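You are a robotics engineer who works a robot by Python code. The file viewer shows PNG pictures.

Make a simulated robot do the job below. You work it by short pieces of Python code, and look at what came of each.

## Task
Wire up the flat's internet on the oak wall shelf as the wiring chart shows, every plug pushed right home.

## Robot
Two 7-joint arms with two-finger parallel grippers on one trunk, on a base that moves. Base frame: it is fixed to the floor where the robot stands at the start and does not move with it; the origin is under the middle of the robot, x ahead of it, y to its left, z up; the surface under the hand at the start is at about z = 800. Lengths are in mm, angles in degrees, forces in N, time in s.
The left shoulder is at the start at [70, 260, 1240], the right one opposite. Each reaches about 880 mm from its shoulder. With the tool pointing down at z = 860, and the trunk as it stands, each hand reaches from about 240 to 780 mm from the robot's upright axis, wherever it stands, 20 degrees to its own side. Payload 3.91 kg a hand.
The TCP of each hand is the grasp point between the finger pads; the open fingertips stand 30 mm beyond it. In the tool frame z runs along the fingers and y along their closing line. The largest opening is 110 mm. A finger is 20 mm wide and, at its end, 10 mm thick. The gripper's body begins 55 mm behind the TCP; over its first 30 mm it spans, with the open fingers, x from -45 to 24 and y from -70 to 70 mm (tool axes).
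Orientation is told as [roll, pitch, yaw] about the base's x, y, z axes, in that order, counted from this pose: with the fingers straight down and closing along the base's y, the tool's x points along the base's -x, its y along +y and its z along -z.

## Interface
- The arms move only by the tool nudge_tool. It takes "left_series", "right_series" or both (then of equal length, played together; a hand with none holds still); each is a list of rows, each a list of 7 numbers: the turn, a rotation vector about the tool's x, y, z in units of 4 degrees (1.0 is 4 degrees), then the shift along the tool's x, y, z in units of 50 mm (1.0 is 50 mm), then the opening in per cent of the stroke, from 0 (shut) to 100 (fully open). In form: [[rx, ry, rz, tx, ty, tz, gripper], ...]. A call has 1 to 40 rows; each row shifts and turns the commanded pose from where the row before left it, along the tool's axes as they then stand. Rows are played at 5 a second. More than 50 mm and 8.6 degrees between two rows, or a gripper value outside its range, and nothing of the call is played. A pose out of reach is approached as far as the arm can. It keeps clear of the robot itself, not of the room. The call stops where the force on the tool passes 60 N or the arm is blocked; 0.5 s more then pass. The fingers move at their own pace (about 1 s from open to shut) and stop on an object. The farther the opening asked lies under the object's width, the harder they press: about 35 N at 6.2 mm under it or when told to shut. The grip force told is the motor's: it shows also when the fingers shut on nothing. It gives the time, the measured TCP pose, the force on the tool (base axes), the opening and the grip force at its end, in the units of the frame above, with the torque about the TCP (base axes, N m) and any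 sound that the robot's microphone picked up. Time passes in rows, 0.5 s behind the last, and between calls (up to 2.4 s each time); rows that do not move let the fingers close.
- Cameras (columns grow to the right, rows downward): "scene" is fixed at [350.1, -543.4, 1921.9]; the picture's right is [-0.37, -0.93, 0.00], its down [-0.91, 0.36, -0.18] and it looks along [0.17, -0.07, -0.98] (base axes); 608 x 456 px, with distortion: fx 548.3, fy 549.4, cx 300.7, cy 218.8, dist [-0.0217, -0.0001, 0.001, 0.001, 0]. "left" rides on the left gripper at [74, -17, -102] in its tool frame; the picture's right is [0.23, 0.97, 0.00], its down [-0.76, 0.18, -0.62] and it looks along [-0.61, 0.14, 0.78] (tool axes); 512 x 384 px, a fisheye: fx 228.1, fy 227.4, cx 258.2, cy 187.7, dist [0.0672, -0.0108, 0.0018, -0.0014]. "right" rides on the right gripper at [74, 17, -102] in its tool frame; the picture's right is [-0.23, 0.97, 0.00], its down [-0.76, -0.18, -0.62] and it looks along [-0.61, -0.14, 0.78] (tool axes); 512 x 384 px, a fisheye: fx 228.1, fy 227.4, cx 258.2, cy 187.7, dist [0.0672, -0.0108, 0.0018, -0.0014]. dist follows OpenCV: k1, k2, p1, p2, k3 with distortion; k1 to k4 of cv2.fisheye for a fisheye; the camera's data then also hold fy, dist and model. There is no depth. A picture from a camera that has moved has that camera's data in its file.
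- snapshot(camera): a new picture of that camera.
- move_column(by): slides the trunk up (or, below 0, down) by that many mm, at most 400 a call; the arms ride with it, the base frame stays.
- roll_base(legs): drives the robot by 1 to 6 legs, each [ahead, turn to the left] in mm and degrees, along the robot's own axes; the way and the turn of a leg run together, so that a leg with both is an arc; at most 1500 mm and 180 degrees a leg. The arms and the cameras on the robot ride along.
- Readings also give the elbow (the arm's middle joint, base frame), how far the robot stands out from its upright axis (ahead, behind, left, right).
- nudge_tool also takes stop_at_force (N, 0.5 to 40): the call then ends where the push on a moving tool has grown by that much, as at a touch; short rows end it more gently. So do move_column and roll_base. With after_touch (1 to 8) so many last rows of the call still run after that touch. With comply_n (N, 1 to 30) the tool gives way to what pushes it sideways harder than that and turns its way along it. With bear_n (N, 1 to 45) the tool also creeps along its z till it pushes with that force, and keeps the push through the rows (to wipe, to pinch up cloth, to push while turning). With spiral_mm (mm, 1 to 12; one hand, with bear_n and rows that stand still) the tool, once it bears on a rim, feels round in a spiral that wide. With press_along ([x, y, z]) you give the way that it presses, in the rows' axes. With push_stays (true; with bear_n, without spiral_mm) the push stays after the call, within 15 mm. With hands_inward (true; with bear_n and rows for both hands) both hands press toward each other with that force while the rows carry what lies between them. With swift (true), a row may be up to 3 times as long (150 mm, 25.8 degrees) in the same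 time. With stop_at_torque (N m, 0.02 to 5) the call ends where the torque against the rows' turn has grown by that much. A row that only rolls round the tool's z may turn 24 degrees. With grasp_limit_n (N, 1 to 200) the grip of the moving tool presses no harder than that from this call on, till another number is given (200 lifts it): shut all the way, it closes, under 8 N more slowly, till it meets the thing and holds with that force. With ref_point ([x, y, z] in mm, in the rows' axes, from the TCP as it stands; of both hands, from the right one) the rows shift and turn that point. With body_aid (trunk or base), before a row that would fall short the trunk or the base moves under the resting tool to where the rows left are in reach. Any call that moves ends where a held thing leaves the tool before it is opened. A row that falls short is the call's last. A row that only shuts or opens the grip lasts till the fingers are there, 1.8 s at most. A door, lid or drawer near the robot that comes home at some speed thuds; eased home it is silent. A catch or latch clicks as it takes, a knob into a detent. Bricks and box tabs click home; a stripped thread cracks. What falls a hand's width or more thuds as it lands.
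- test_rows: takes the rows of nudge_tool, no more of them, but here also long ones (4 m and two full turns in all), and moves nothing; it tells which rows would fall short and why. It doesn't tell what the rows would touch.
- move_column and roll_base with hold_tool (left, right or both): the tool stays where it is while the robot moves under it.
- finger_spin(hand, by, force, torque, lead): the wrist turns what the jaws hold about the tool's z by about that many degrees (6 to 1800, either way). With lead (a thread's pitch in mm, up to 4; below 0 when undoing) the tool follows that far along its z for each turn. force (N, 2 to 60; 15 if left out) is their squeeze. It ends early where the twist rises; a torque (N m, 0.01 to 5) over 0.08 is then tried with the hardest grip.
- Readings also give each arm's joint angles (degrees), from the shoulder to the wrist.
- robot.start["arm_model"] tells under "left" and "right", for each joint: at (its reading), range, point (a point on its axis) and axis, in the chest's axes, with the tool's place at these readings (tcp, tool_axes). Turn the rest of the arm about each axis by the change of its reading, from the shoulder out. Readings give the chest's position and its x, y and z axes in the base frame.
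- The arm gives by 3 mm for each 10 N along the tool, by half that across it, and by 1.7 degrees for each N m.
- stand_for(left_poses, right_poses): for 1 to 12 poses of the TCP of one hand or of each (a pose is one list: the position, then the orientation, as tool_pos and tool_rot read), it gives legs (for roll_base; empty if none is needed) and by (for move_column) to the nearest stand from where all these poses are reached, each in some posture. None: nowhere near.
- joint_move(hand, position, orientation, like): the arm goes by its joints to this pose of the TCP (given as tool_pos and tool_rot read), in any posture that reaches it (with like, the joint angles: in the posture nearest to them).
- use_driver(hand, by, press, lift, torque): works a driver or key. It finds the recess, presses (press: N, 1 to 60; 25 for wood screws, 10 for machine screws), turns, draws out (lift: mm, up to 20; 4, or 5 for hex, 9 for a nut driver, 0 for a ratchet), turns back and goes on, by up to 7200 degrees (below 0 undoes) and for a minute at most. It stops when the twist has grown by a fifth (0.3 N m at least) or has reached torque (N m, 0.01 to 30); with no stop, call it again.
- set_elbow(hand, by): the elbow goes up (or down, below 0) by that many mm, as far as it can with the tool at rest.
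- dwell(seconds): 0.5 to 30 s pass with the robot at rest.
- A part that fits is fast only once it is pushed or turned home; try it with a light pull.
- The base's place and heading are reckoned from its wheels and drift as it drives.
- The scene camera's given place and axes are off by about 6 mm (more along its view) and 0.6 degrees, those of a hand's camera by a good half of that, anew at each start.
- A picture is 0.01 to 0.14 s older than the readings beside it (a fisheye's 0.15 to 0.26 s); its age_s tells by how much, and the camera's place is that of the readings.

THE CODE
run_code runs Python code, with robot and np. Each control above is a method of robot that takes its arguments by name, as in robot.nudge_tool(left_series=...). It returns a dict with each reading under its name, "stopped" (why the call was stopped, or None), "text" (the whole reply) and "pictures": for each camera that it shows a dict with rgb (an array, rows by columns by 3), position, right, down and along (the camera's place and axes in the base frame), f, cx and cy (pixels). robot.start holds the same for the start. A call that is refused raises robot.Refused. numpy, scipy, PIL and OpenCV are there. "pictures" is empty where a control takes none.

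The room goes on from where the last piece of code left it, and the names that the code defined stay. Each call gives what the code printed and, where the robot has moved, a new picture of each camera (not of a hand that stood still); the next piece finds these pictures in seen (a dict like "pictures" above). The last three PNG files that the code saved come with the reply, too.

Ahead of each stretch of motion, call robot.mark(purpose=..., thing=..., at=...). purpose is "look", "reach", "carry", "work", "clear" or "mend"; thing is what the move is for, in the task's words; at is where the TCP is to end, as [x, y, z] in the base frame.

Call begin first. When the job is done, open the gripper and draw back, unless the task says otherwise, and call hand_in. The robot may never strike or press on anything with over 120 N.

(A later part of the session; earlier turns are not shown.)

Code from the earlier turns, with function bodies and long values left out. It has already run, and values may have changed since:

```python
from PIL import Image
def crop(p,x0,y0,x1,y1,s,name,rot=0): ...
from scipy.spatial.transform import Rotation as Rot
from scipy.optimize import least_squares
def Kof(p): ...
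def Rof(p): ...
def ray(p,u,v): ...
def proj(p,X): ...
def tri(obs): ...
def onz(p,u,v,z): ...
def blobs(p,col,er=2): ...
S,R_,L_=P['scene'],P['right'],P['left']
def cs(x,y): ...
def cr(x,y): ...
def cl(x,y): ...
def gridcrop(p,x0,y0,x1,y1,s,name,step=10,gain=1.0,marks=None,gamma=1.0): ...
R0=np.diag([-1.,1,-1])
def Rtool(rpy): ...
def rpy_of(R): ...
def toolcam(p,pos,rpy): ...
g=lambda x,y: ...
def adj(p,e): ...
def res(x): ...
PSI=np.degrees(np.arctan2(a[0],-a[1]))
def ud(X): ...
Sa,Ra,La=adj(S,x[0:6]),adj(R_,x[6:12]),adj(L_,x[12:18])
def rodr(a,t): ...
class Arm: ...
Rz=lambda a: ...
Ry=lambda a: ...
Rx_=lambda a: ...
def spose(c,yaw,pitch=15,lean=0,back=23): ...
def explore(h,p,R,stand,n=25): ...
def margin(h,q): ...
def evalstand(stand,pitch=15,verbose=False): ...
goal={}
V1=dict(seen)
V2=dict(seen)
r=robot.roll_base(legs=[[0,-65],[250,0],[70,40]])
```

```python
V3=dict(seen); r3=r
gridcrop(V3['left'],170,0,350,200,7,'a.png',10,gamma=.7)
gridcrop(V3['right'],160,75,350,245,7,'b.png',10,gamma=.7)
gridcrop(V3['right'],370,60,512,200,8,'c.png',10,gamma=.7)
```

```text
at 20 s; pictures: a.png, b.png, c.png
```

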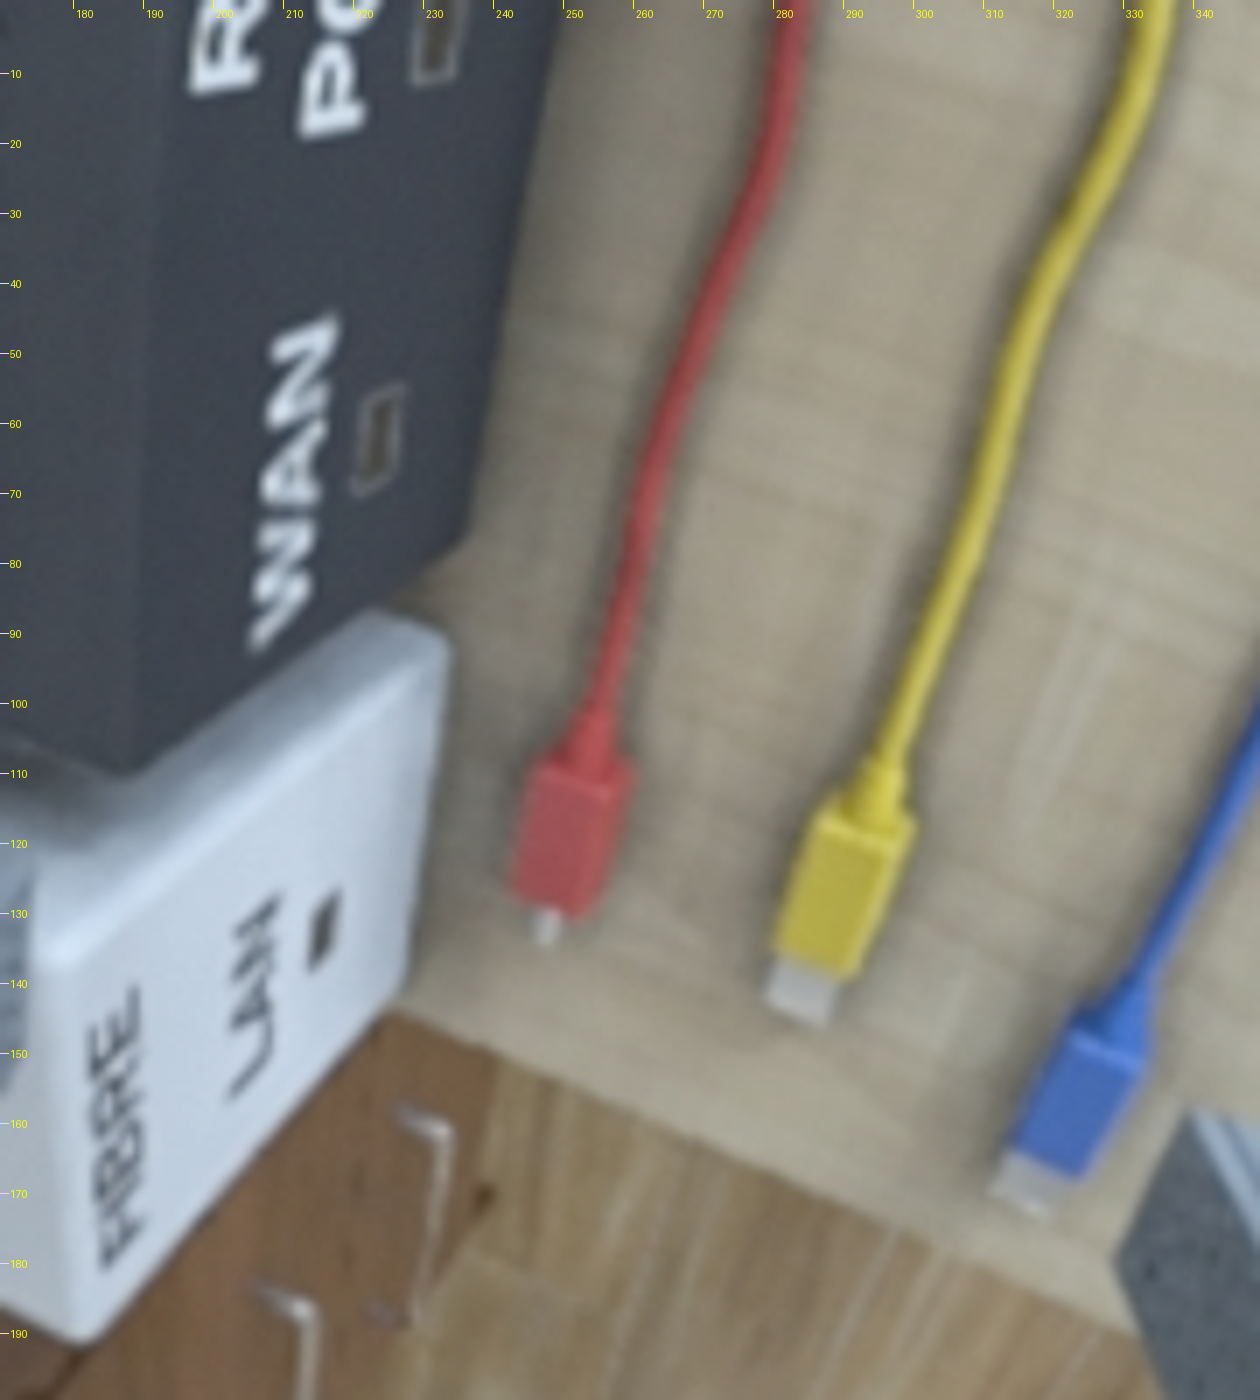

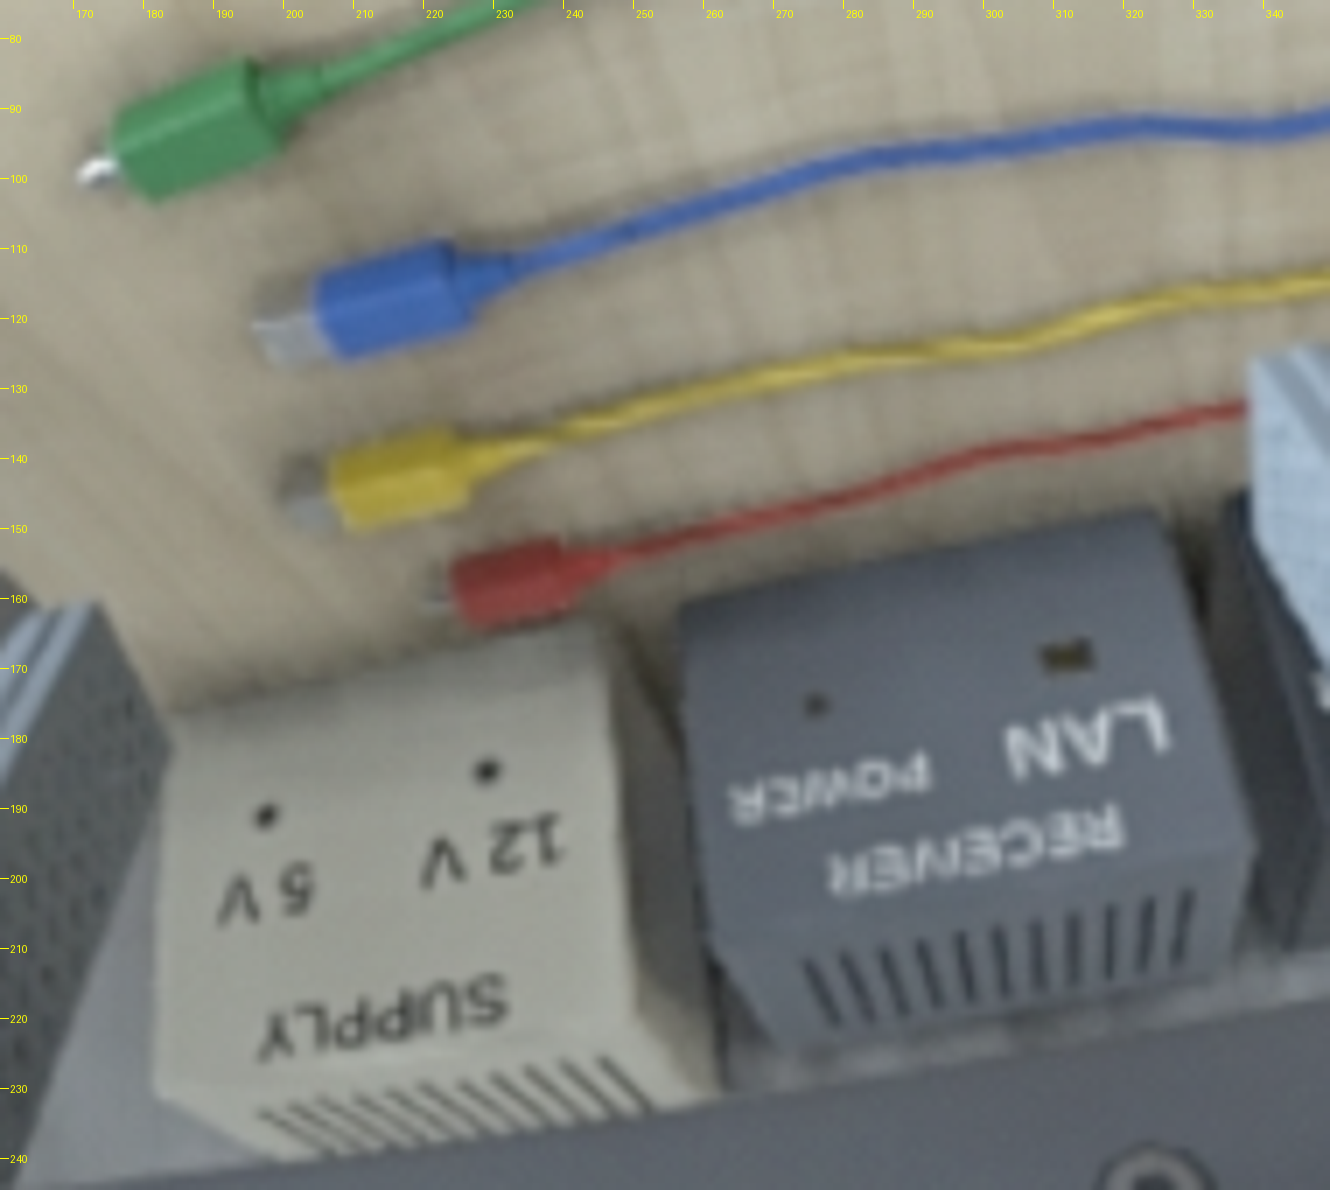

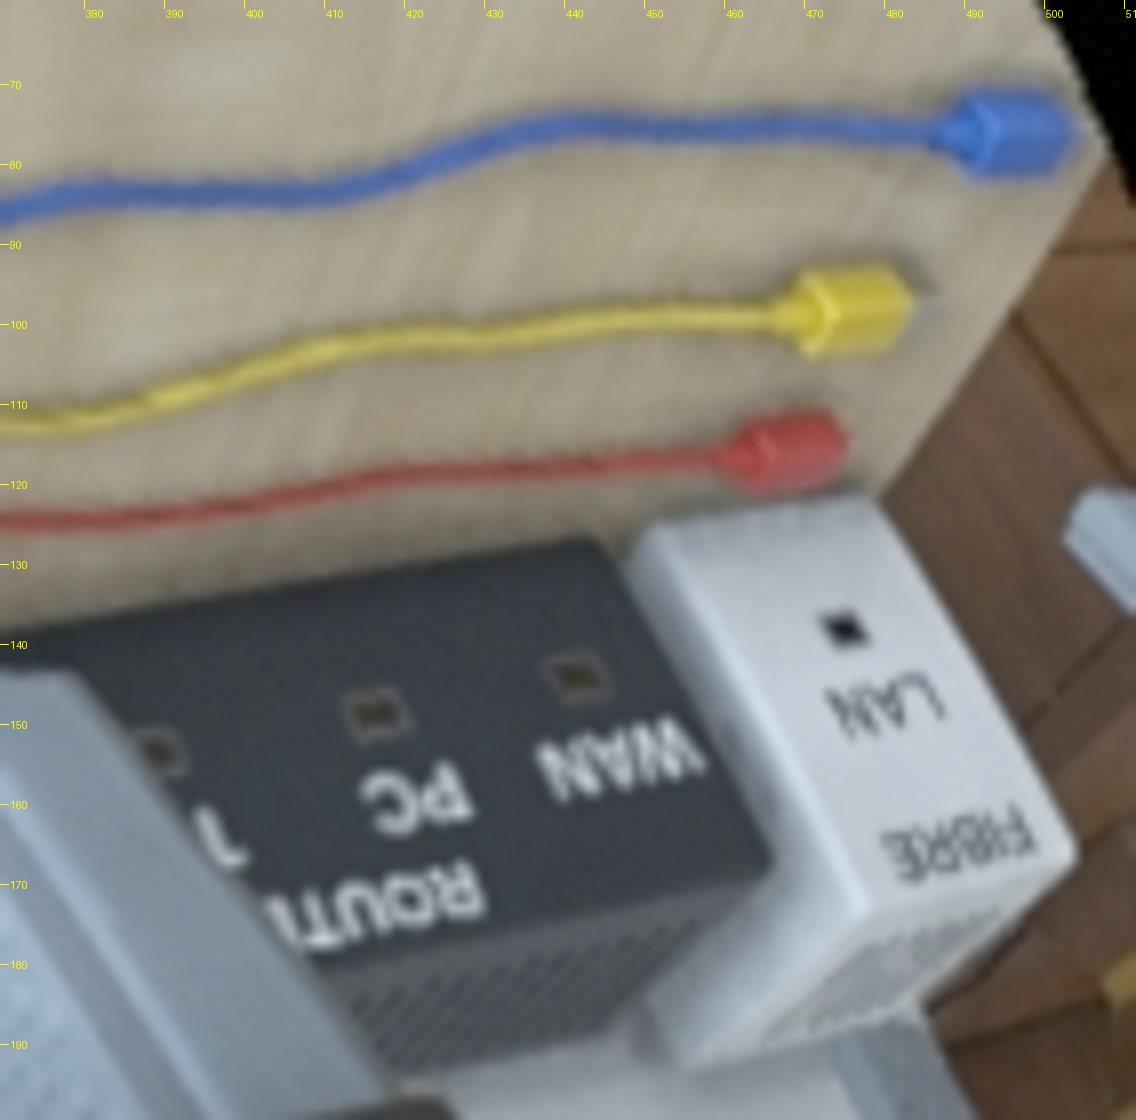

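```python
CAM0={'left':(np.array([74,-17,-102.]),),'right':(np.array([74,17,-102.]),)}
VIEWS={}  # name -> (pic, cam, epoch)
OBS=[]    # (view, landmark, u, v, sigma)
def addv(n,p,cam,ep=1): VIEWS[n]=(p,cam,ep)
def addo(n,x0,y0,s,d,sig=0.35):
    for k,v in d.items(): OBS.append((n,k,x0+(v[0]+.5)/s-.5,y0+(v[1]+.5)/s-.5,v[2] if len(v)>2 else sig))
addv('s0',V2['scene'],'scene',0); addv('r0',R_,'right',0); addv('l0',L_,'left',0); addv('r2',V2['right'],'right',0); addv('l3',V3['left'],'left'); addv('r3',V3['right'],'right')
addo('s0',95,105,4.2,dict(F=(159,372),WAN=(335,352),PC=(449,339),TV=(563,327),RP=(676,314),RL=(835,295),V12=(1121,262),V5=(1241,249),rL=(211,440),yL=(238,529),bL=(207,635),gL=(251,800),rR=(1083,337),yR=(1118,426),bR=(1095,529),gR=(1141,625),sFL=(120,869,.7),sFR=(1371,718,.7)))
addo('r0',90,60,4.5,dict(F=(1093,520),WAN=(941,518),PC=(838,514),TV=(734,511),RP=(628,509),RL=(487,505),V12=(247,503),V5=(157,502),rL=(1064,446),yL=(1063,370),gL=(1116,128),rR=(285,432),yR=(250,359),bR=(260,272),gR=(213,183),sFR=(32,97,.7),sFL=(1246,92,.7)),.45)
addo('l0',0,20,6,dict(WAN=(476,833),PC=(370,785),TV=(270,737),RL=(65,638),rL=(672,800),yL=(660,692),bL=(722,598),gL=(725,371),sFL=(945,362,.7)),.45)
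addo('r2',140,100,9,dict(F=(557,989),gL=(428,297),bL=(533,584),rL=(494,812),sFL=(888,183,.7),fTR=(385,1285,1.5)))
addo('l3',170,0,7,dict(F=(324,930),WAN=(379,439),rL=(570,835,.6),yL=(843,884,.6),bL=(1080,1096,.6),fTL=(83,1340,1),fTR=(55,945,1.5),roTL=(135,778,1),roBL=(468,543,1),fBR=(448,640,1),fBL=(405,990,1)))
addo('r3',160,75,7,dict(V5=(266,816),V12=(486,771),RcP=(816,705),RL=(1066,656),gR=(197,132,.6),bR=(392,299,.6),yR=(399,479,.6),rR=(511,583,.6),suTR=(153,1093,1),suTL=(638,1015,1),reTL=(1255,850,1)))
addo('r3',370,60,8,dict(F=(845,629),WAN=(577,676),PC=(377,714),TV=(160,754,.6),rL=(796,449,.5),yL=(851,311,.5),bL=(1019,133,.5),fTL=(1078,856,1),fTR=(860,908,1),roTL=(775,860,1),roBL=(597,538,1),fBR=(650,525,1),fBL=(872,495,1)))
OBS[:]=[o for o in OBS if not(o[0]=='r2' and o[1]=='fTR')]
PORTS=['F','WAN','PC','TV','RP','RL','RcP','V12','V5']; PLUGS=['rL','yL','bL','gL','rR','yR','bR','gR']
def adjc(p,e):  # e: rot (deg) and shift in the camera's own axes
    q=dict(p); M=Rof(p); M2=M@Rot.from_rotvec(np.radians(e[:3])).as_matrix(); q['position']=p['position']+M@e[3:6]
    q['right'],q['down'],q['along']=M2.T; return q
def odo(p,o):
    q=dict(p); Rr=Rz(o[2]); c=np.array([148,-288,0.]); q['position']=Rr@(p['position']-c)+c+[o[0],o[1],0]
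    for k in('right','down','along'): q[k]=Rr@p[k]
    return q
LM={}; CAL={'scene':np.zeros(6),'left':np.zeros(6),'right':np.zeros(6),'odo':np.zeros(3),'psi':PSI}
EXTRA=[]
def bundle(verbose=True):
    global PSI
    lm=sorted({o[1] for o in OBS}); vn=list(VIEWS)
    for k in lm:
        if k not in LM:
            ob=[(VIEWS[o[0]][0],o[2],o[3]) for o in OBS if o[1]==k]
            if len(ob)>1: LM[k]=tri(ob)[0]
            else:
                p,u,v=ob[0]; dd=ray(p,u,v); n=Rz(PSI)[:,0]; LM[k]=p['position']+dd*(773-n@p['position'])/(n@dd)
    byv={n:[o for o in OBS if o[0]==n] for n in vn}
    def unpack(x):
        c={'scene':x[0:6],'left':x[6:12],'right':x[12:18],'odo':x[18:21],'psi':x[21]}
        pv=x[22:22+6*len(vn)].reshape(-1,6); X=dict(zip(lm,x[22+6*len(vn):].reshape(-1,3))); return c,pv,X
    def cam(n,c,pv):
        p,cn,ep=VIEWS[n]; q=adjc(p,c[cn]+pv[vn.index(n)]); return odo(q,c['odo']) if ep==0 else q
    def res(x):
        c,pv,X=unpack(x); r=[]
        for n in vn:
            o=byv[n]
            if o: r+=list(((proj(cam(n,c,pv),[X[a[1]] for a in o])-[a[2:4] for a in o])/np.array([a[4] for a in o])[:,None]).ravel())
        r+=list(c['scene']/[.4,.4,.4,4,4,6])+list(c['left']/[.3,.3,.3,2,2,2])+list(c['right']/[.3,.3,.3,2,2,2])+list(c['odo']/[10,10,1.5])+list((pv/[.1,.1,.1,.5,.5,.5]).ravel())
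        Y={k:Rz(-c['psi'])@v for k,v in X.items()}
        a=np.array([Y[k] for k in PORTS]); r+=list((a[:,0]-a[:,0].mean())/.7)+list((a[:,2]-a[:,2].mean())/.5)
        z=np.array([Y[k][2] for k in PLUGS]); r+=list((z-z.mean())/.5)
        r+=[(Y[k][0]-a[:,0].mean())/1.5 for k in lm if k[-2:] in('TL','TR','BL','BR')]
        r+=[(Y['sFL'][0]-Y['sFR'][0])/1,(Y['sFL'][2]-Y['sFR'][2])/1]+[(Y[k][2]-Y['sFL'][2])/1.5 for k in('roBL','fBR','fBL')]
        for f in EXTRA: r+=list(f(c,Y))
        return np.array(r)
    x0=np.r_[CAL['scene'],CAL['left'],CAL['right'],CAL['odo'],CAL['psi'],np.zeros(6*len(vn)),np.concatenate([LM[k] for k in lm])]
    s=least_squares(res,x0,loss='soft_l1',f_scale=2); c,pv,X=unpack(s.x); CAL.update(c); LM.update(X); PSI=c['psi']
    if verbose:
        print('cost',round(s.cost,1),'n',len(s.fun)-len(s.x),{k:np.round(v,2).tolist() for k,v in c.items()})
        for k in lm: print(k,ud(X[k]),end='; ')
        print()
        for o in OBS:
            e=proj(cam(o[0],c,pv),X[o[1]])[0]-o[2:4]
            if np.abs(e).max()>2.5*o[4]: print('  resid',o[0],o[1],e)
def cal(p,cn):
    q=adjc(p,CAL[cn]); return odo(q,CAL['odo']) if cn=='scene' else q
bundle()
```

```text
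cost 26.3 n 123 {'scene': [0.25, 0.29, 0.03, 1.15, -2.23, -9.62], 'left': [-0.04, 0.12, 0.08, 1.85, 0.73, 0.29], 'right': [-0.24, 0.06, 0.11, 4.08, -0.33, 1.35], 'odo': [-7.06, -4.88, -0.49], 'psi': -15.54}
F [ 777.5 -134.6  840.7]; PC [ 777.6 -276.4  841. ]; RL [ 777.4 -466.   840.8]; RP [ 777.3 -388.   840.9]; RcP [ 777.6 -525.7  840.9]; TV [ 777.2 -331.9  841. ]; V12 [ 777.6 -607.6  840.9]; V5 [ 777.5 -667.1  840.9]; WAN [ 777.6 -220.5  840.9]; bL [ 651.3 -140.4  808.7]; bR [ 652.1 -581.2  808.6]; fBL [777.7 -95.9 802.7]; fBR [ 778.7 -173.6  802.7]; fTL [777.9 -98.9 910.7]; fTR [ 778. -176.  910.]; gL [ 569.2 -157.   808.8]; gR [ 602.3 -597.1  808.7]; rL [ 748.6 -149.   808.6]; rR [ 749.8 -588.9  808.6]; reTL [ 777.5 -435.5  897.3]; roBL [ 778.3 -191.9  803. ]; roTL [ 777.9 -192.1  894.3]; sFL [544.  -88.1 802.3]; sFR [ 544.6 -702.6  802.2]; suTL [ 777.5 -574.9  909.5]; suTR [ 777.5 -696.7  910.2]; yL [ 701.9 -159.8  808.6]; yR [ 702.7 -599.6  808.7]; 
  resid l0 sFL [-2.1  1.1]
at 20 s; pictures: none, as the robot has not moved
```

```python
def nomcam(h,p):
    s=1 if h=='right' else -1; q=dict(p); q['position']=np.array([74,17.*s,-102])
    q['right']=np.array([-.227*s,.9739,0]); q['down']=np.array([-.7624,-.1776*s,-.6223]); q['along']=np.array([-.606,-.1414*s,.7827]); return q
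NOM={'left':nomcam('left',L_),'right':nomcam('right',R_)}
for h in('left','right'):
    print(h,toolcam(V3[h],r3[h+'_tool_pos'],r3[h+'_tool_rot'])['position'])
    T=adjc(NOM[h],CAL[h]); m=proj(T,[[x,y,30] for x in(10,-10) for y in(55,-55)]); m0=proj(NOM[h],[[x,y,30] for x in(10,-10) for y in(55,-55)]); print(m,m0)
def darkcen(p,u,v,r=3):
    a=p['rgb'].astype(float).mean(2); 
    for _ in range(3):
        yy,xx=np.mgrid[int(round(v))-r-1:int(round(v))+r+2,int(round(u))-r-1:int(round(u))+r+2]; w=a[yy,xx]; mk=np.hypot(xx-u,yy-v)<=r
        w=np.clip(np.percentile(w[mk],60)-w,0,None)*mk; u,v=(w*xx).sum()/w.sum(),(w*yy).sum()/w.sum()
    return u,v
ims=[]
for h,p in(('right',R_),('left',V1['left'])):
    T=adjc(NOM[h],CAL[h]); m=proj(T,[[x,y,30] for x in(10,-10) for y in(55,-55)])
    gridcrop(p,90,110,420,290,4.2,h+'.png',10,gamma=.8,marks=m)
```

```text
left [  73.9  -17.7 -101.5]
[[335.4 156.7]
 [173.6 123.6]
 [324.5 179.3]
 [172.7 150.2]] [[338.3 158.2]
 [177.  124.7]
 [327.3 180.5]
 [175.9 151.3]]
right [  74.3   13.9 -101.7]
[[333.8 123.2]
 [171.6 157.7]
 [335.3 150.2]
 [183.  180.1]] [[339.4 124.7]
 [178.1 158.2]
 [340.5 151.3]
 [189.1 180.5]]
at 20 s; pictures: right.png, left.png
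```

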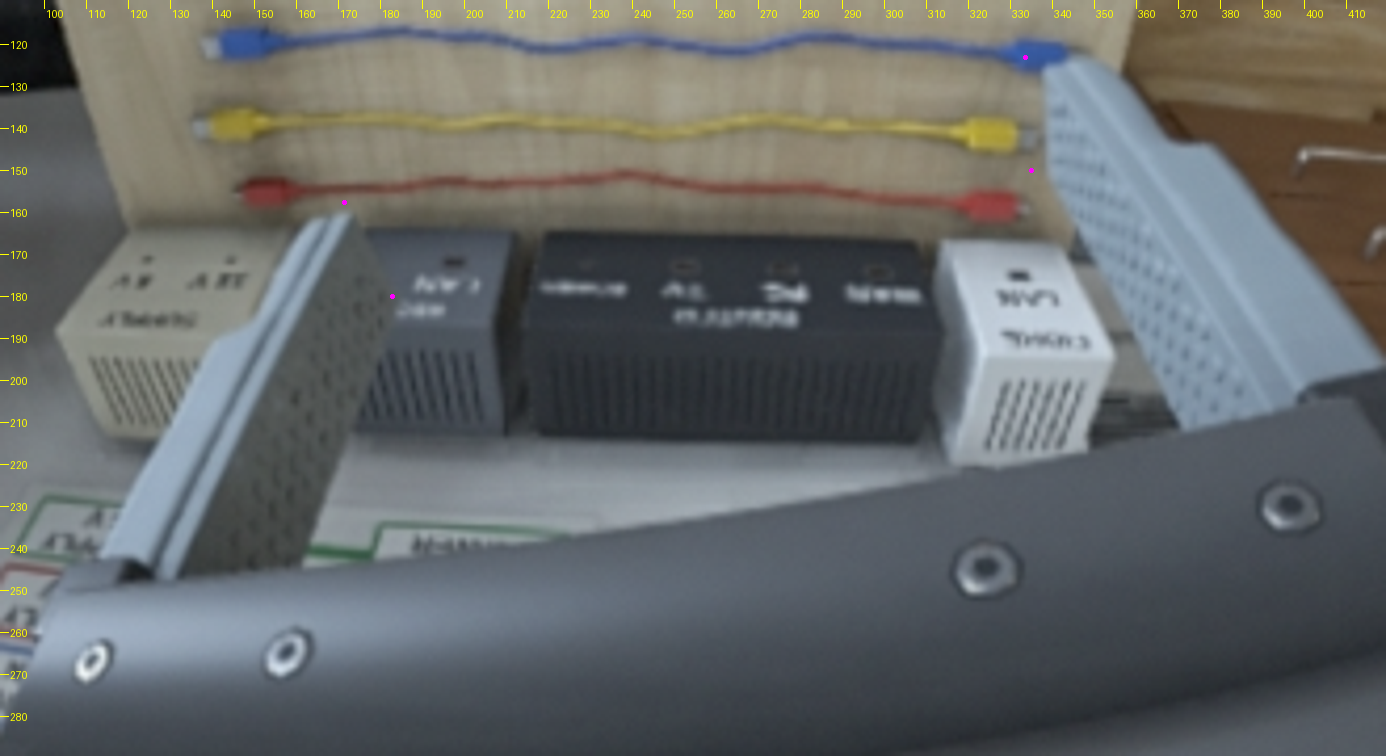

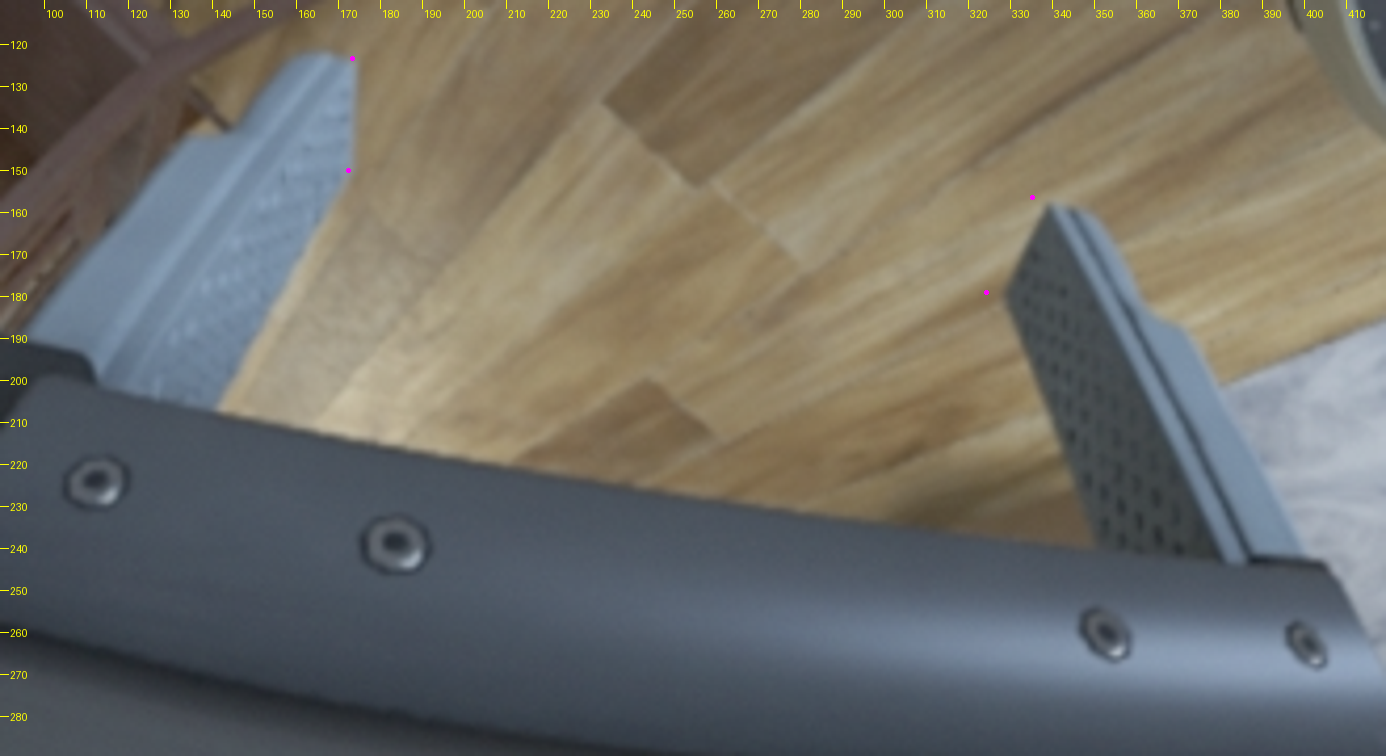

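```python
TIP={'right':{(1,-1):(173.0,160.6),(-1,-1):(183.2,181.0),(1,1):(338.4,125.6),(-1,1):(339.6,152.5)},
     'left':{(1,-1):(174.4,124.4),(-1,-1):(173.4,151.8),(1,1):(340.1,158.0),(-1,1):(328.7,179.4)}}
f=lambda x,y:(90+(x+.5)/4.2-.5,110+(y+.5)/4.2-.5)
SCR={'right':[f(92,662),f(288,653),f(987,568),f(1290,507)],'left':[f(96,482),f(396,544),f(1106,634),f(1307,644)]}
def gres(el,er,g):
    r=[]
    for h,e in(('left',el),('right',er)):
        T=adjc(NOM[h],e)
        for (sx,sy),uv in TIP[h].items(): r+=list((proj(T,[sx*g[0],sy*g[1],g[2]])[0]-uv)/.6)
        r+=list(((proj(T,[[g[3],y,g[4]] for y in(-g[5],-g[6],g[6],g[5])])-SCR[h])/.3).ravel())
    return r+[(g[0]-10)/.5,(g[1]-55.5)/1,(g[2]-30)/.7]
s=least_squares(lambda x:np.r_[gres(x[:6],x[6:12],x[12:]),x[:12]/([.3,.3,.3,2,2,2]*2)],np.r_[np.zeros(12),10,55,30,26,-68,43,23])
print(s.cost,np.round(s.x,2).tolist()); print(np.round(s.fun,1))
cov=np.linalg.inv(s.jac.T@s.jac); print(np.round(np.sqrt(np.diag(cov)),2).tolist())
GM=s.x[:12].copy(); GW=np.linalg.cholesky(np.linalg.inv(cov[:12,:12])).T
EXTRA[:]=[lambda c,Y:GW@(np.r_[c['left'],c['right']]-GM)]
for i in range(3):
    for h in('left','right'):
        sn=robot.snapshot(camera=h); p=sn['pictures'][h]; print(h,p['position'],V3[h]['position'],np.round(p['along']-V3[h]['along'],4).tolist(),sn.get('time_s'))
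print(sn['text'])
bundle()
```

```text
8.747659569340469 [0.17, 0.01, 0.2, 0.11, 0.71, 0.57, -0.16, 0.24, 0.01, 1.76, -1.33, 0.42, 9.82, 56.32, 29.86, 22.41, -64.36, 46.52, 25.5]
[-0.2 -0.1  0.  -1.9 -0.3  0.2  0.5  1.4  0.3  0.2 -0.2  0.2 -0.3 -0.5  0.3  0.  -0.2 -0.7  1.3  1.6 -0.2  0.4 -0.5 -0.8 -0.1 -0.5 -0.1 -0.   0.2  0.7 -0.
 -0.5 -0.4  0.8 -0.2  0.6  0.   0.7  0.1  0.4  0.3 -0.5  0.8  0.   0.9 -0.7  0.2]
[0.21, 0.15, 0.08, 0.4, 0.64, 1.23, 0.21, 0.16, 0.08, 0.44, 0.64, 1.23, 0.17, 0.5, 0.67, 0.79, 1.01, 0.74, 0.42]
left [ 576.1 -471.8 1034.2] [ 576.1 -471.8 1034.2] [0.0, 0.0, 0.0] None
right [ 297.7 -605.3 1026.2] [ 297.7 -605.3 1026.2] [0.0, 0.0, 0.0] None
left [ 576.1 -471.8 1034.2] [ 576.1 -471.8 1034.2] [0.0, 0.0, 0.0] None
right [ 297.7 -605.3 1026.2] [ 297.7 -605.3 1026.2] [0.0, 0.0, 0.0] None
left [ 576.1 -471.8 1034.2] [ 576.1 -471.8 1034.2] [0.0, 0.0, 0.0] None
right [ 297.7 -605.3 1026.2] [ 297.7 -605.3 1026.2] [0.0, 0.0, 0.0] None
taken
cost 32.2 n 135 {'scene': [0.28, 0.41, 0.06, 1.79, -2.15, -13.75], 'left': [0.06, 0.11, 0.16, -0.18, 0.47, 0.81], 'right': [-0.32, 0.05, 0.11, 2.22, -1.63, 0.72], 'odo': [-5.77, -1.82, -0.59], 'psi': -15.66}
F [ 779.5 -132.5  839.4]; PC [ 779.6 -274.9  839.6]; RL [ 779.5 -465.4  839.4]; RP [ 779.3 -387.   839.5]; RcP [ 779.6 -525.6  839.6]; TV [ 779.1 -330.6  839.6]; V12 [ 779.6 -607.8  839.6]; V5 [ 779.5 -667.7  839.6]; WAN [ 779.7 -218.6  839.6]; bL [ 652.7 -138.4  807.3]; bR [ 653.5 -581.3  807.2]; fBL [779.6 -93.6 801.2]; fBR [ 780.7 -171.6  801.2]; fTL [779.9 -96.4 909.7]; fTR [ 780.  -173.8  909. ]; gL [ 570.3 -155.1  807.4]; gR [ 603.3 -597.3  807.3]; rL [ 750.4 -147.   807.2]; rR [ 751.7 -589.   807.2]; reTL [ 779.5 -435.   896.2]; roBL [ 780.3 -190.   801.6]; roTL [ 779.9 -190.   893.4]; sFL [545.  -86.  800.8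]; sFR [ 545.5 -703.1  800.7]; suTL [ 779.5 -575.2  908.4]; suTR [ 779.5 -697.5  909.2]; yL [ 703.4 -157.9  807.1]; yR [ 704.3 -599.7  807.2]; 
  resid l0 sFL [-1.9  1. ]
at 20 s; pictures: none, as the robot has not moved
```

```python
from scipy.interpolate import PchipInterpolator, CubicSpline
from scipy.spatial.transform import RotationSpline
Tl,Tr=adjc(NOM['left'],CAL['left']),adjc(NOM['right'],CAL['right'])
for n,a,b in [('rail-y',(268,652),(258,520)),('rail+y',(1072,533),(1057,635)),('railtop-y',(243,771),(199,668)),('railtop+y',(1130,684),(1105,763)),('step-y',(366,497),(345,371))]:
    print(n,*tri([(Tr,*g(*a)),(Tl,*g(*b))]))
PSI0=PSI; RS=Rz(PSI0)   # frozen shelf frame (d,u,z)
def ud(X): return RS.T@np.array(X,float)
def pose_from_pic(h,p):
    R=Rof(p)@np.linalg.inv(Rof(NOM[h])); R=Rot.from_matrix(R).as_matrix(); return RS.T@(p['position']-R@NOM[h]['position']),RS.T@R
def pose_from_r(h,r): return RS.T@np.array(r[h+'_tool_pos']),RS.T@Rtool(r[h+'_tool_rot'])
def snap(h): return robot.snapshot(camera=h)['pictures'][h]
def cur(h): return pose_from_pic(h,snap(h))
def ori(yaw,pitch=10,lean=0): return Ry(-lean)@Rz(yaw)@Ry(-pitch)@R0
def at(c,R,back=30): return (np.array(c,float)-R[:,2]*back,R)
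GRIP={'left':110.,'right':110.}
def sample(way,n=None,v=35,w=7.5,ease=True):
    Pp=np.array([a[0] for a in way]); Rr=Rot.from_matrix([a[1] for a in way]); G=np.array([a[2] for a in way],float)
    ds=np.maximum(np.linalg.norm(np.diff(Pp,axis=0),axis=1)/v,np.degrees((Rr[:-1].inv()*Rr[1:]).magnitude())/w)+1e-3
    s=np.r_[0,np.cumsum(ds)]; fp=PchipInterpolator(s,Pp); fg=PchipInterpolator(s,G)
    rv=(Rr*Rr[0].inv()).as_rotvec(); fr=PchipInterpolator(s,rv)
    if n is None: n=max(2,int(np.ceil(s[-1]*1.25+1)))
    t=np.linspace(0,1,401); sp=np.clip(np.minimum(t,1-t)/0.2,0,1)+.15 if ease else np.ones(401); c=np.r_[0,np.cumsum((sp[1:]+sp[:-1])/2)]
    ss=np.interp(np.arange(1,n+1)/n,t,c/c[-1])*s[-1]
    return [(fp(a),(Rot.from_rotvec(fr(a))*Rr[0]).as_matrix(),float(fg(a))) for a in ss]
def torows(p,R,seq):
    rows=[]
    for p2,R2,gw in seq:
        rows.append([*(np.degrees(Rot.from_matrix(R.T@R2).as_rotvec())/4),*(R.T@(p2-p)/50),float(np.clip(gw/1.1,0,100))]); p,R=p2,R2
    return [[float(a) for a in r] for r in rows]
def plan(h,way,**k):
    p,R=cur(h); seq=sample([(p,R,GRIP[h])]+way,**k); return torows(p,R,seq),seq
def show(r):
    print('t',r.get('time_s'),'stopped',r['stopped'])
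    for h in('left','right'):
        p,R=pose_from_r(h,r); print(h,p,rpy_of(R),'w',r[h+'_gripper_width'],'gf',r[h+'_gripper_force'],'F',RS.T@np.array(r[h+'_wrist_force']),'T',np.round(RS.T@np.array(r[h+'_ft_torque']),2).tolist(),'q',np.round(r[h+'_joint angles']),'elb',ud(r[h+'_elbow']).round())
    ex=[l for l in r['text'].split('\n') if not l.startswith(('left_','right_','time_s','trunk','robot x','stands','chest'))]
    if ex: print(ex)
def mark(purpose,thing,p): robot.mark(purpose=purpose,thing=thing,at=(RS@np.array(p,float)).round().tolist())
def go(left=None,right=None,**k):
    kw={}
    if left is not None: kw['left_series']=left
    if right is not None: kw['right_series']=right
    r=robot.nudge_tool(**kw,**k)
    if left is not None: GRIP['left']=left[-1][6]*1.1
    if right is not None: GRIP['right']=right[-1][6]*1.1
    show(r); return r
print(cur('left'),cur('right'))
# plug headings from the scene picture: body rear / nose ends
Sc=cal(V2['scene'],'scene'); k=lambda x,y:(95+(x+.5)/4.2-.5,105+(y+.5)/4.2-.5)
Lc=cal(V3['left'],'left'); kl=lambda x,y:(170+(x+.5)/7-.5,(y+.5)/7-.5)
for nm,pp in dict(red=[(535,782),(600,790),(573,915),(508,890)],yel=[(815,832),(887,843),(850,978),(773,950)],blu=[(1068,1040),(1135,1068),(1082,1180),(1008,1148)]).items():
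    print(nm,[ud(onz(Lc,*kl(*a),813.7)) for a in pp])
print('red nose',ud(onz(Lc,*kl(546,942),807.2)),'boot',ud(onz(Lc,*kl(600,715),807.2)))
```

```text
rail-y [ 23.1 -55.  -56.7] [array([0. , 0.2]), array([ 0. , -0.3])]
rail+y [ 20.   57.5 -53.4] [array([-0.6, -1.8]), array([0. , 1.5])]
railtop-y [ 18.8 -54.1 -74.8] [array([-0. ,  0.7]), array([ 0.2, -0.9])]
railtop+y [ 21.9  52.5 -76.5] [array([-0.1, -0.2]), array([0. , 0.2])]
step-y [  8.4 -72.    2.3] [array([-0.,  0.]), array([0., 0.])]
(array([ 697.1, -205.4,  949.1]), array([[ 0.1, -0.9,  0.3],
       [-1. ,  0. ,  0.2],
       [-0.2, -0.3, -0.9]])) (array([ 559.7, -521.1,  964.6]), array([[-0.9,  0. ,  0.4],
       [ 0. ,  1. , -0. ],
       [-0.4, -0. , -0.9]]))
red [array([ 758. , -157.6,  813.7]), array([ 746.7, -160.7,  813.7]), array([ 746.4, -134.9,  813.7]), array([ 759. , -134.6,  813.7])]
yel [array([ 711. , -168.5,  813.7]), array([ 699.8, -171.8,  813.7]), array([ 697.6, -145.3,  813.7]), array([ 711.2, -144.4,  813.7])]
blu [array([ 660.8, -151.6,  813.7]), array([ 649. , -152.1,  813.7]), array([ 647.3, -126.5,  813.7]), array([ 661.3, -126.1,  813.7])]
red nose [ 752.1 -122.1  807.2] boot [ 751.6 -170.2  807.2]
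at 20 s; pictures: none, as the robot has not moved
```

```python
R1=ori(90,2,20); T1=np.array([751.0,-150,808.7])
p_mid,_=at(T1,R1,30+70); p_end,_=at(T1,R1,30+25)
rows,seq=plan('left',[(p_mid,ori(90,5,20),45),(p_end,R1,24)],v=25)
t=robot.test_rows(left_series=rows); print(len(rows),t['text'])
mark('reach','red cable plug',p_end)
r=go(left=rows); print(p_end,rpy_of(R1))
```

```text
7 every row is in reach
t 22.1 stopped None
left [ 731.2 -150.8  859.6] [-19.9  -2.   90.9] w 23.6 gf 0.0 F [0.2 0.9 0.1] T [0.01, 0.0, 0.01] q [  8.  10. -34.  94.  25. -82. 111.] elb [ 427.   32. 1033.]
right [ 560.9 -520.   965.4] [ -0.  -24.7  -0.8] w 110.2 gf 0.1 F [0.  0.3 0.4] T [-0.02, -0.02, -0.01] q [-11.   4. -12. 129.   8. -93.  -6.] elb [ 194. -516. 1021.]
["left joints allow a turn about the tool's z of: [360.0, -100.0]"]
[ 732.2 -151.9  860.4] [-20.   -1.9  90.7]
at 22 s; pictures: scene, left
```

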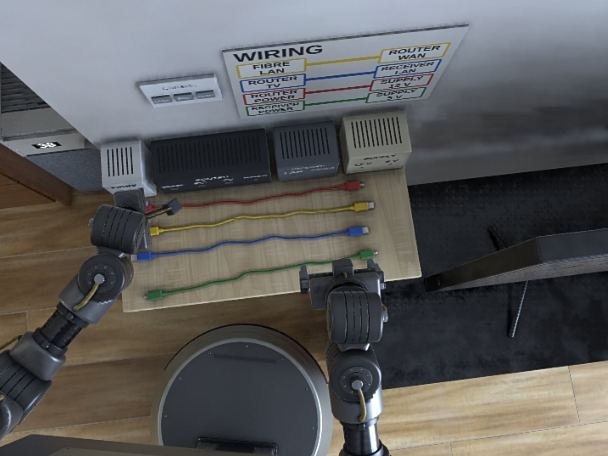

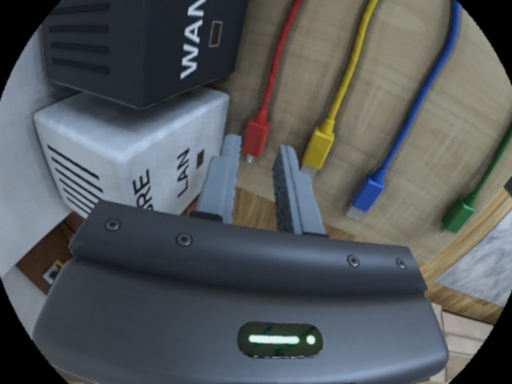

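```python
from PIL import ImageDraw
def scal(p,cn):  # calibrated picture with its pose in the shelf frame
    q=cal(p,cn); q['position']=RS.T@q['position']
    for k in('right','down','along'): q[k]=RS.T@q[k]
    return q
BL,BW,BH=26.,14.,13.
def boxe(c,R,dims):
    V=np.array([[x,y,z] for x in(-1,1) for y in(-1,1) for z in(-1,1)])*np.array(dims)/2; V=V@R.T+c
    return [(V[i],V[j]) for i in range(8) for j in range(i) if bin(i^j).count('1')==1]
def plug_edges(c,R,rj=False):  # R: x along the nose
    return boxe(c,R,(BL,BW,BH))+boxe(c+R[:,0]*(BL/2+6),R,(12,11.7,8) if rj else (12,.1,.1))
def finger_edges(p,R,w):
    return sum([boxe(p+R@[0,s*(w/2+5),15],R,(20,10,30)) for s in(-1,1)],[])
def overlay(q,x0,y0,x1,y1,s,name,edges=(),pts=(),gamma=.7,cols=None,ret=False):
    x0,y0=max(0,int(x0)),max(0,int(y0)); x1,y1=min(q['rgb'].shape[1],int(x1)),min(q['rgb'].shape[0],int(y1))
    gridcrop(q,x0,y0,x1,y1,s,name,10,gamma=gamma); im=Image.open(name).convert('RGB'); d=ImageDraw.Draw(im)
    T=lambda X:(proj(q,X)-[x0,y0]+.5)*s-.5
    for a,b in edges: d.line([tuple(v) for v in T(np.linspace(a,b,5))],fill=(0,255,255),width=1)
    for X in pts:
        u,v=T(X)[0]; d.line([u-5,v,u+5,v],fill=(255,0,255)); d.line([u,v-5,u,v+5],fill=(255,0,255))
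    im.save(name); return im
V4=dict(seen); q=scal(V4['left'],'left'); p,R=pose_from_pic('left',V4['left']); print(p,rpy_of(R))
E=plug_edges(np.array([751.5,-147.5,807.3]),Rz(90))+plug_edges(np.array([704.5,-158,807.3]),Rz(90),True)+finger_edges(p,R,23.6)
overlay(q,185,75,345,200,8,'a.png',E,[ud(LM[k]) for k in('F','fBR','fBL')])
overlay(q,20,0,250,220,5.5,'b.png',[],[ud(LM[k]) for k in('F','fBR','fBL','WAN','fTR','roTL','roBL')])
```

```text
[ 732.6 -148.9  858.8] [-19.9  -2.1  91. ]
at 22 s; pictures: a.png, b.png
```

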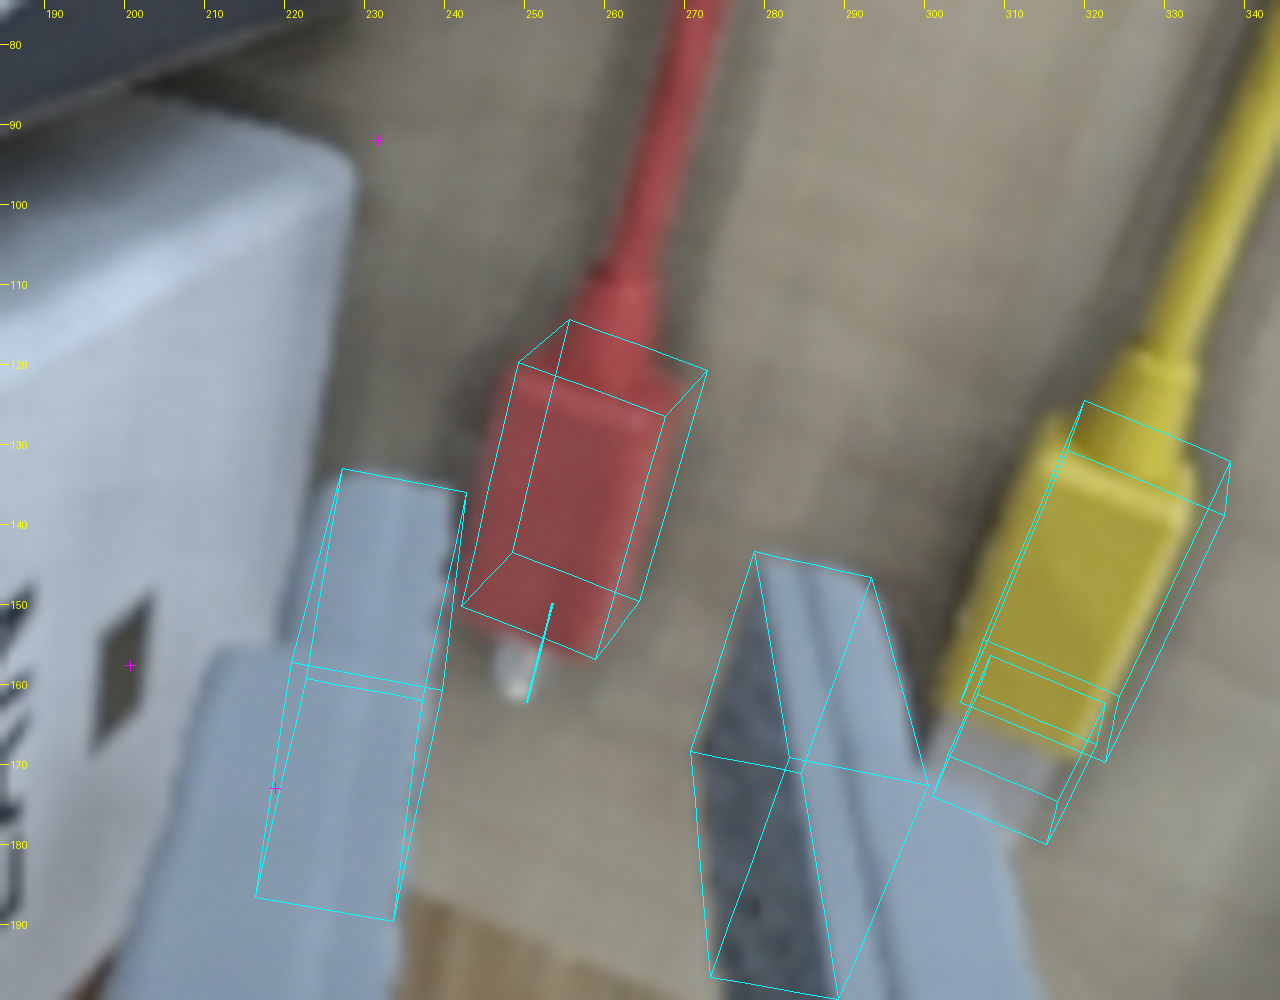

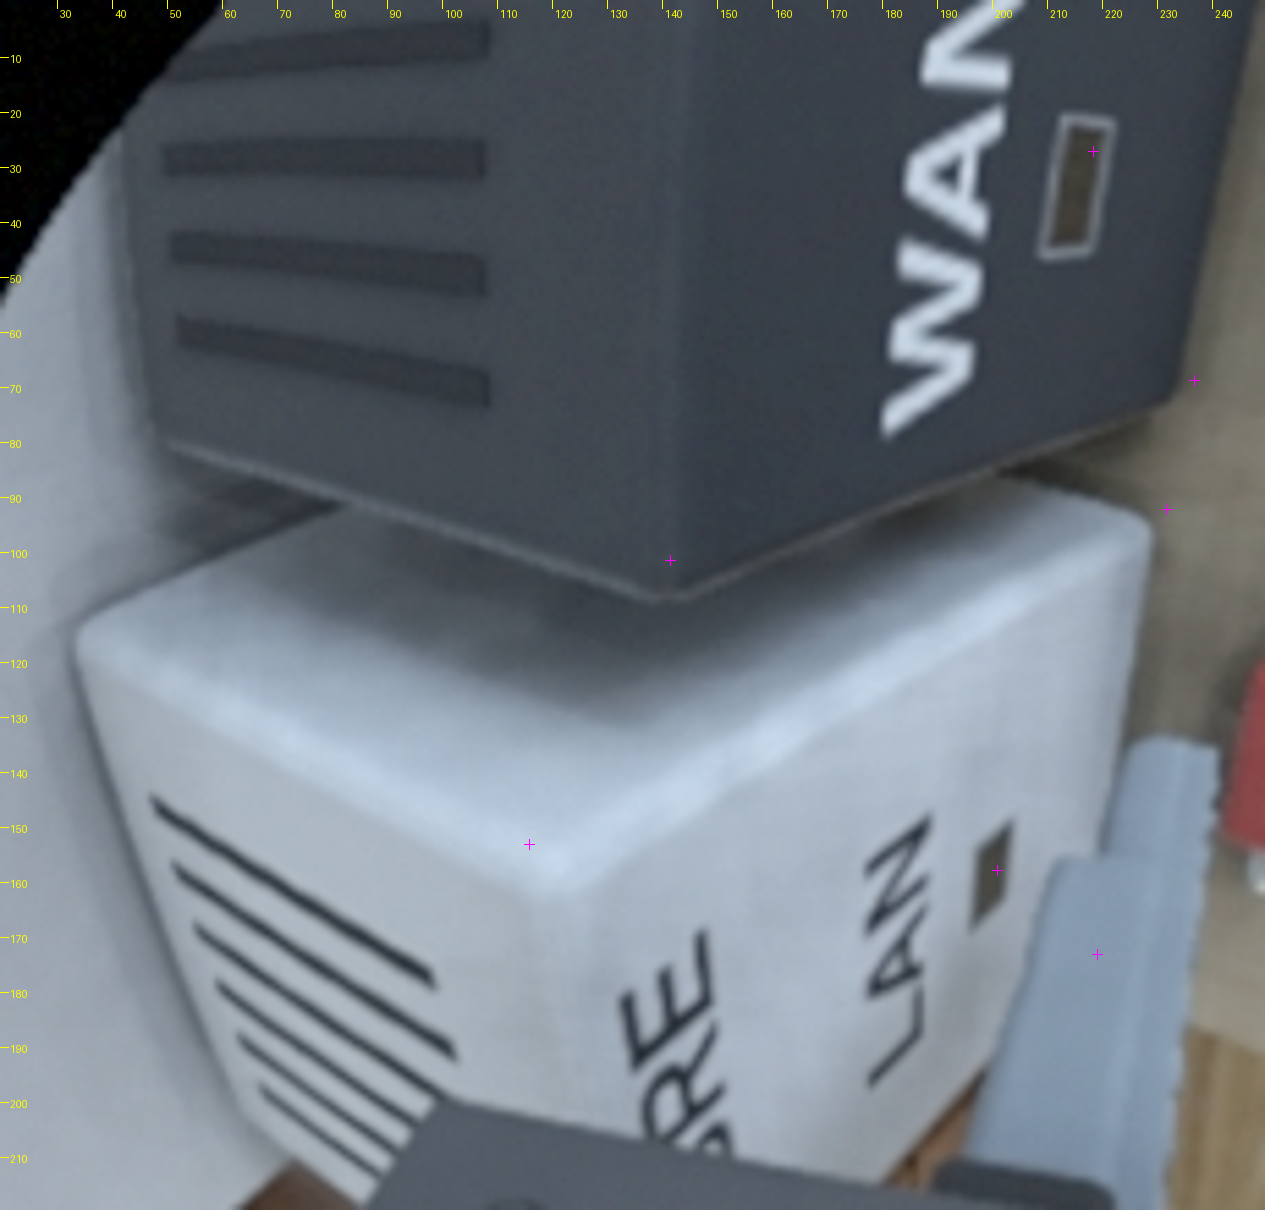

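```python
import inspect
addv('l4',V4['left'],'left')
addo('l4',185,75,8,dict(F=(124,672),rL=(566,500,.7),yL=(1071,596,.7)))
addo('l4',20,0,5.5,dict(WAN=(1077,186),fTR=(560,865,2),roTL=(662,602,1.5),roBL=(1172,398,1.2),fBR=(1150,530,1.2)))
PV={}
def bundle(verbose=True,sp=.9):
    global PSI
    lm=sorted({o[1] for o in OBS}); vn=list(VIEWS)
    for k in lm:
        if k not in LM:
            ob=[(VIEWS[o[0]][0],o[2],o[3]) for o in OBS if o[1]==k]
            if len(ob)>1: LM[k]=tri(ob)[0]
            else:
                p,u,v=ob[0]; dd=ray(p,u,v); n=Rz(PSI)[:,0]; LM[k]=p['position']+dd*(779-n@p['position'])/(n@dd)
    byv={n:[o for o in OBS if o[0]==n] for n in vn}
    def unpack(x):
        c={'scene':x[0:6],'left':x[6:12],'right':x[12:18],'odo':x[18:21],'psi':x[21]}
        pv=x[22:22+6*len(vn)].reshape(-1,6); X=dict(zip(lm,x[22+6*len(vn):].reshape(-1,3))); return c,pv,X
    def cam(n,c,pv):
        p,cn,ep=VIEWS[n]; q=adjc(p,c[cn]+pv[vn.index(n)]); return odo(q,c['odo']) if ep==0 else q
    def res(x):
        c,pv,X=unpack(x); r=[]
        for n in vn:
            o=byv[n]
            if o: r+=list(((proj(cam(n,c,pv),[X[a[1]] for a in o])-[a[2:4] for a in o])/np.array([a[4] for a in o])[:,None]).ravel())
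        r+=list(c['scene']/[.4,.4,.4,4,4,6])+list(c['odo']/[10,10,1.5])+list((pv/[.15,.15,.15,sp,sp,sp]).ravel())
        Y={k:Rz(-c['psi'])@v for k,v in X.items()}
        a=np.array([Y[k] for k in PORTS]); r+=list((a[:,0]-a[:,0].mean())/.7)+list((a[:,2]-a[:,2].mean())/.4)
        z=np.array([Y[k][2] for k in PLUGS]); r+=list((z-z.mean())/.5)
        r+=[(Y[k][0]-a[:,0].mean())/1.5 for k in lm if k[-2:] in('TL','TR','BL','BR') or k.startswith('t_')]
        r+=[(Y['sFL'][0]-Y['sFR'][0])/1,(Y['sFL'][2]-Y['sFR'][2])/1]+[(Y[k][2]-Y['sFL'][2])/1.5 for k in('roBL','fBR','fBL')]
        for f in EXTRA: r+=list(f(c,Y))
        return np.array(r)
    x0=np.r_[CAL['scene'],CAL['left'],CAL['right'],CAL['odo'],CAL['psi'],np.concatenate([PV.get(n,np.zeros(6)) for n in vn]),np.concatenate([LM[k] for k in lm])]
    s=least_squares(res,x0,loss='soft_l1',f_scale=2); c,pv,X=unpack(s.x); CAL.update(c); LM.update(X); PSI=c['psi']; PV.update(zip(vn,pv))
    if verbose:
        print('cost',round(s.cost,1),'n',len(s.fun)-len(s.x),{k:np.round(v,2).tolist() for k,v in c.items()})
        for k in lm: print(k,ud(X[k]),end='; ')
        print()
        for o in OBS:
            e=proj(cam(o[0],c,pv),X[o[1]])[0]-o[2:4]
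            if np.abs(e).max()>2.5*o[4]: print('  resid',o[0],o[1],e)
def vcam(n):
    p,cn,ep=VIEWS[n]; return scal(adjc(p,PV[n]),cn)
def vpose(n):
    p,cn,ep=VIEWS[n]; return pose_from_pic(cn,adjc(p,PV[n]))
bundle(); p,R=vpose('l4'); print(p,rpy_of(R),{k:np.round(v,1).tolist() for k,v in PV.items()})
q=vcam('l4')
E=plug_edges(ud(LM['rL']),Rz(90))+plug_edges(ud(LM['yL']),Rz(90),True)+finger_edges(p,R,23.6)
overlay(q,185,75,345,200,8,'a.png',E,[ud(LM[k]) for k in('F','fBR','fBL')])
```

```text
cost 37.6 n 139 {'scene': [0.32, 0.45, 0.06, 1.72, -2.23, -17.25], 'left': [0.04, 0.09, 0.17, -0.17, 0.3, 0.88], 'right': [-0.3, 0.06, 0.09, 2.21, -1.77, 0.78], 'odo': [-5.55, -0.5, -0.47], 'psi': -15.56}
F [ 781.3 -130.1  837. ]; PC [ 781.8 -273.1  837.2]; RL [ 782.  -464.7  837. ]; RP [ 781.7 -385.8  837.1]; RcP [ 782.3 -525.2  837.1]; TV [ 781.4 -329.1  837.2]; V12 [ 782.4 -607.9  837.2]; V5 [ 782.4 -668.2  837.2]; WAN [ 781.8 -216.4  837.1]; bL [ 653.6 -136.3  805.1]; bR [ 655.4 -581.4  804.8]; fBL [781.5 -90.6 798.7]; fBR [ 783.  -168.6  798.6]; fTL [781.8 -93.2 908. ]; fTR [ 782.1 -170.3  906. ]; gL [ 571.1 -153.3  805.1]; gR [ 605.  -597.6  804.9]; rL [ 752.3 -144.9  804.7]; rR [ 754.1 -589.1  804.8]; reTL [ 782.  -434.   894.3]; roBL [ 782.8 -187.7  799.1]; roTL [ 782.4 -187.   891.7]; sFL [545.5 -83.8 798.3]; sFR [ 547.1 -704.2  798.2]; suTL [ 782.2 -575.   906.6]; suTR [ 782.4 -698.1  907.3]; yL [ 704.7 -155.7  804.8]; yR [ 706.5 -599.9  804.9]; 
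[ 731.5 -150.6  860.3] [-19.8  -2.2  90.9] {'s0': [0.0, 0.1, 0.0, 0.1, -0.1, -0.2], 'r0': [-0.1, -0.2, 0.0, -0.4, 0.4, -0.3], 'l0': [-0.0, 0.1, -0.1, 0.2, 0.2, 0.2], 'r2': [0.0, 0.0, -0.0, 0.2, -0.5, -0.1], 'l3': [0.0, 0.0, -0.0, 0.3, 0.1, 0.8], 'r3': [0.0, -0.0, 0.1, 0.9, -0.2, 1.5], 'l4': [-0.0, 0.0, 0.1, 0.8, -0.1, -2.3]}
at 22 s; pictures: a.png
```

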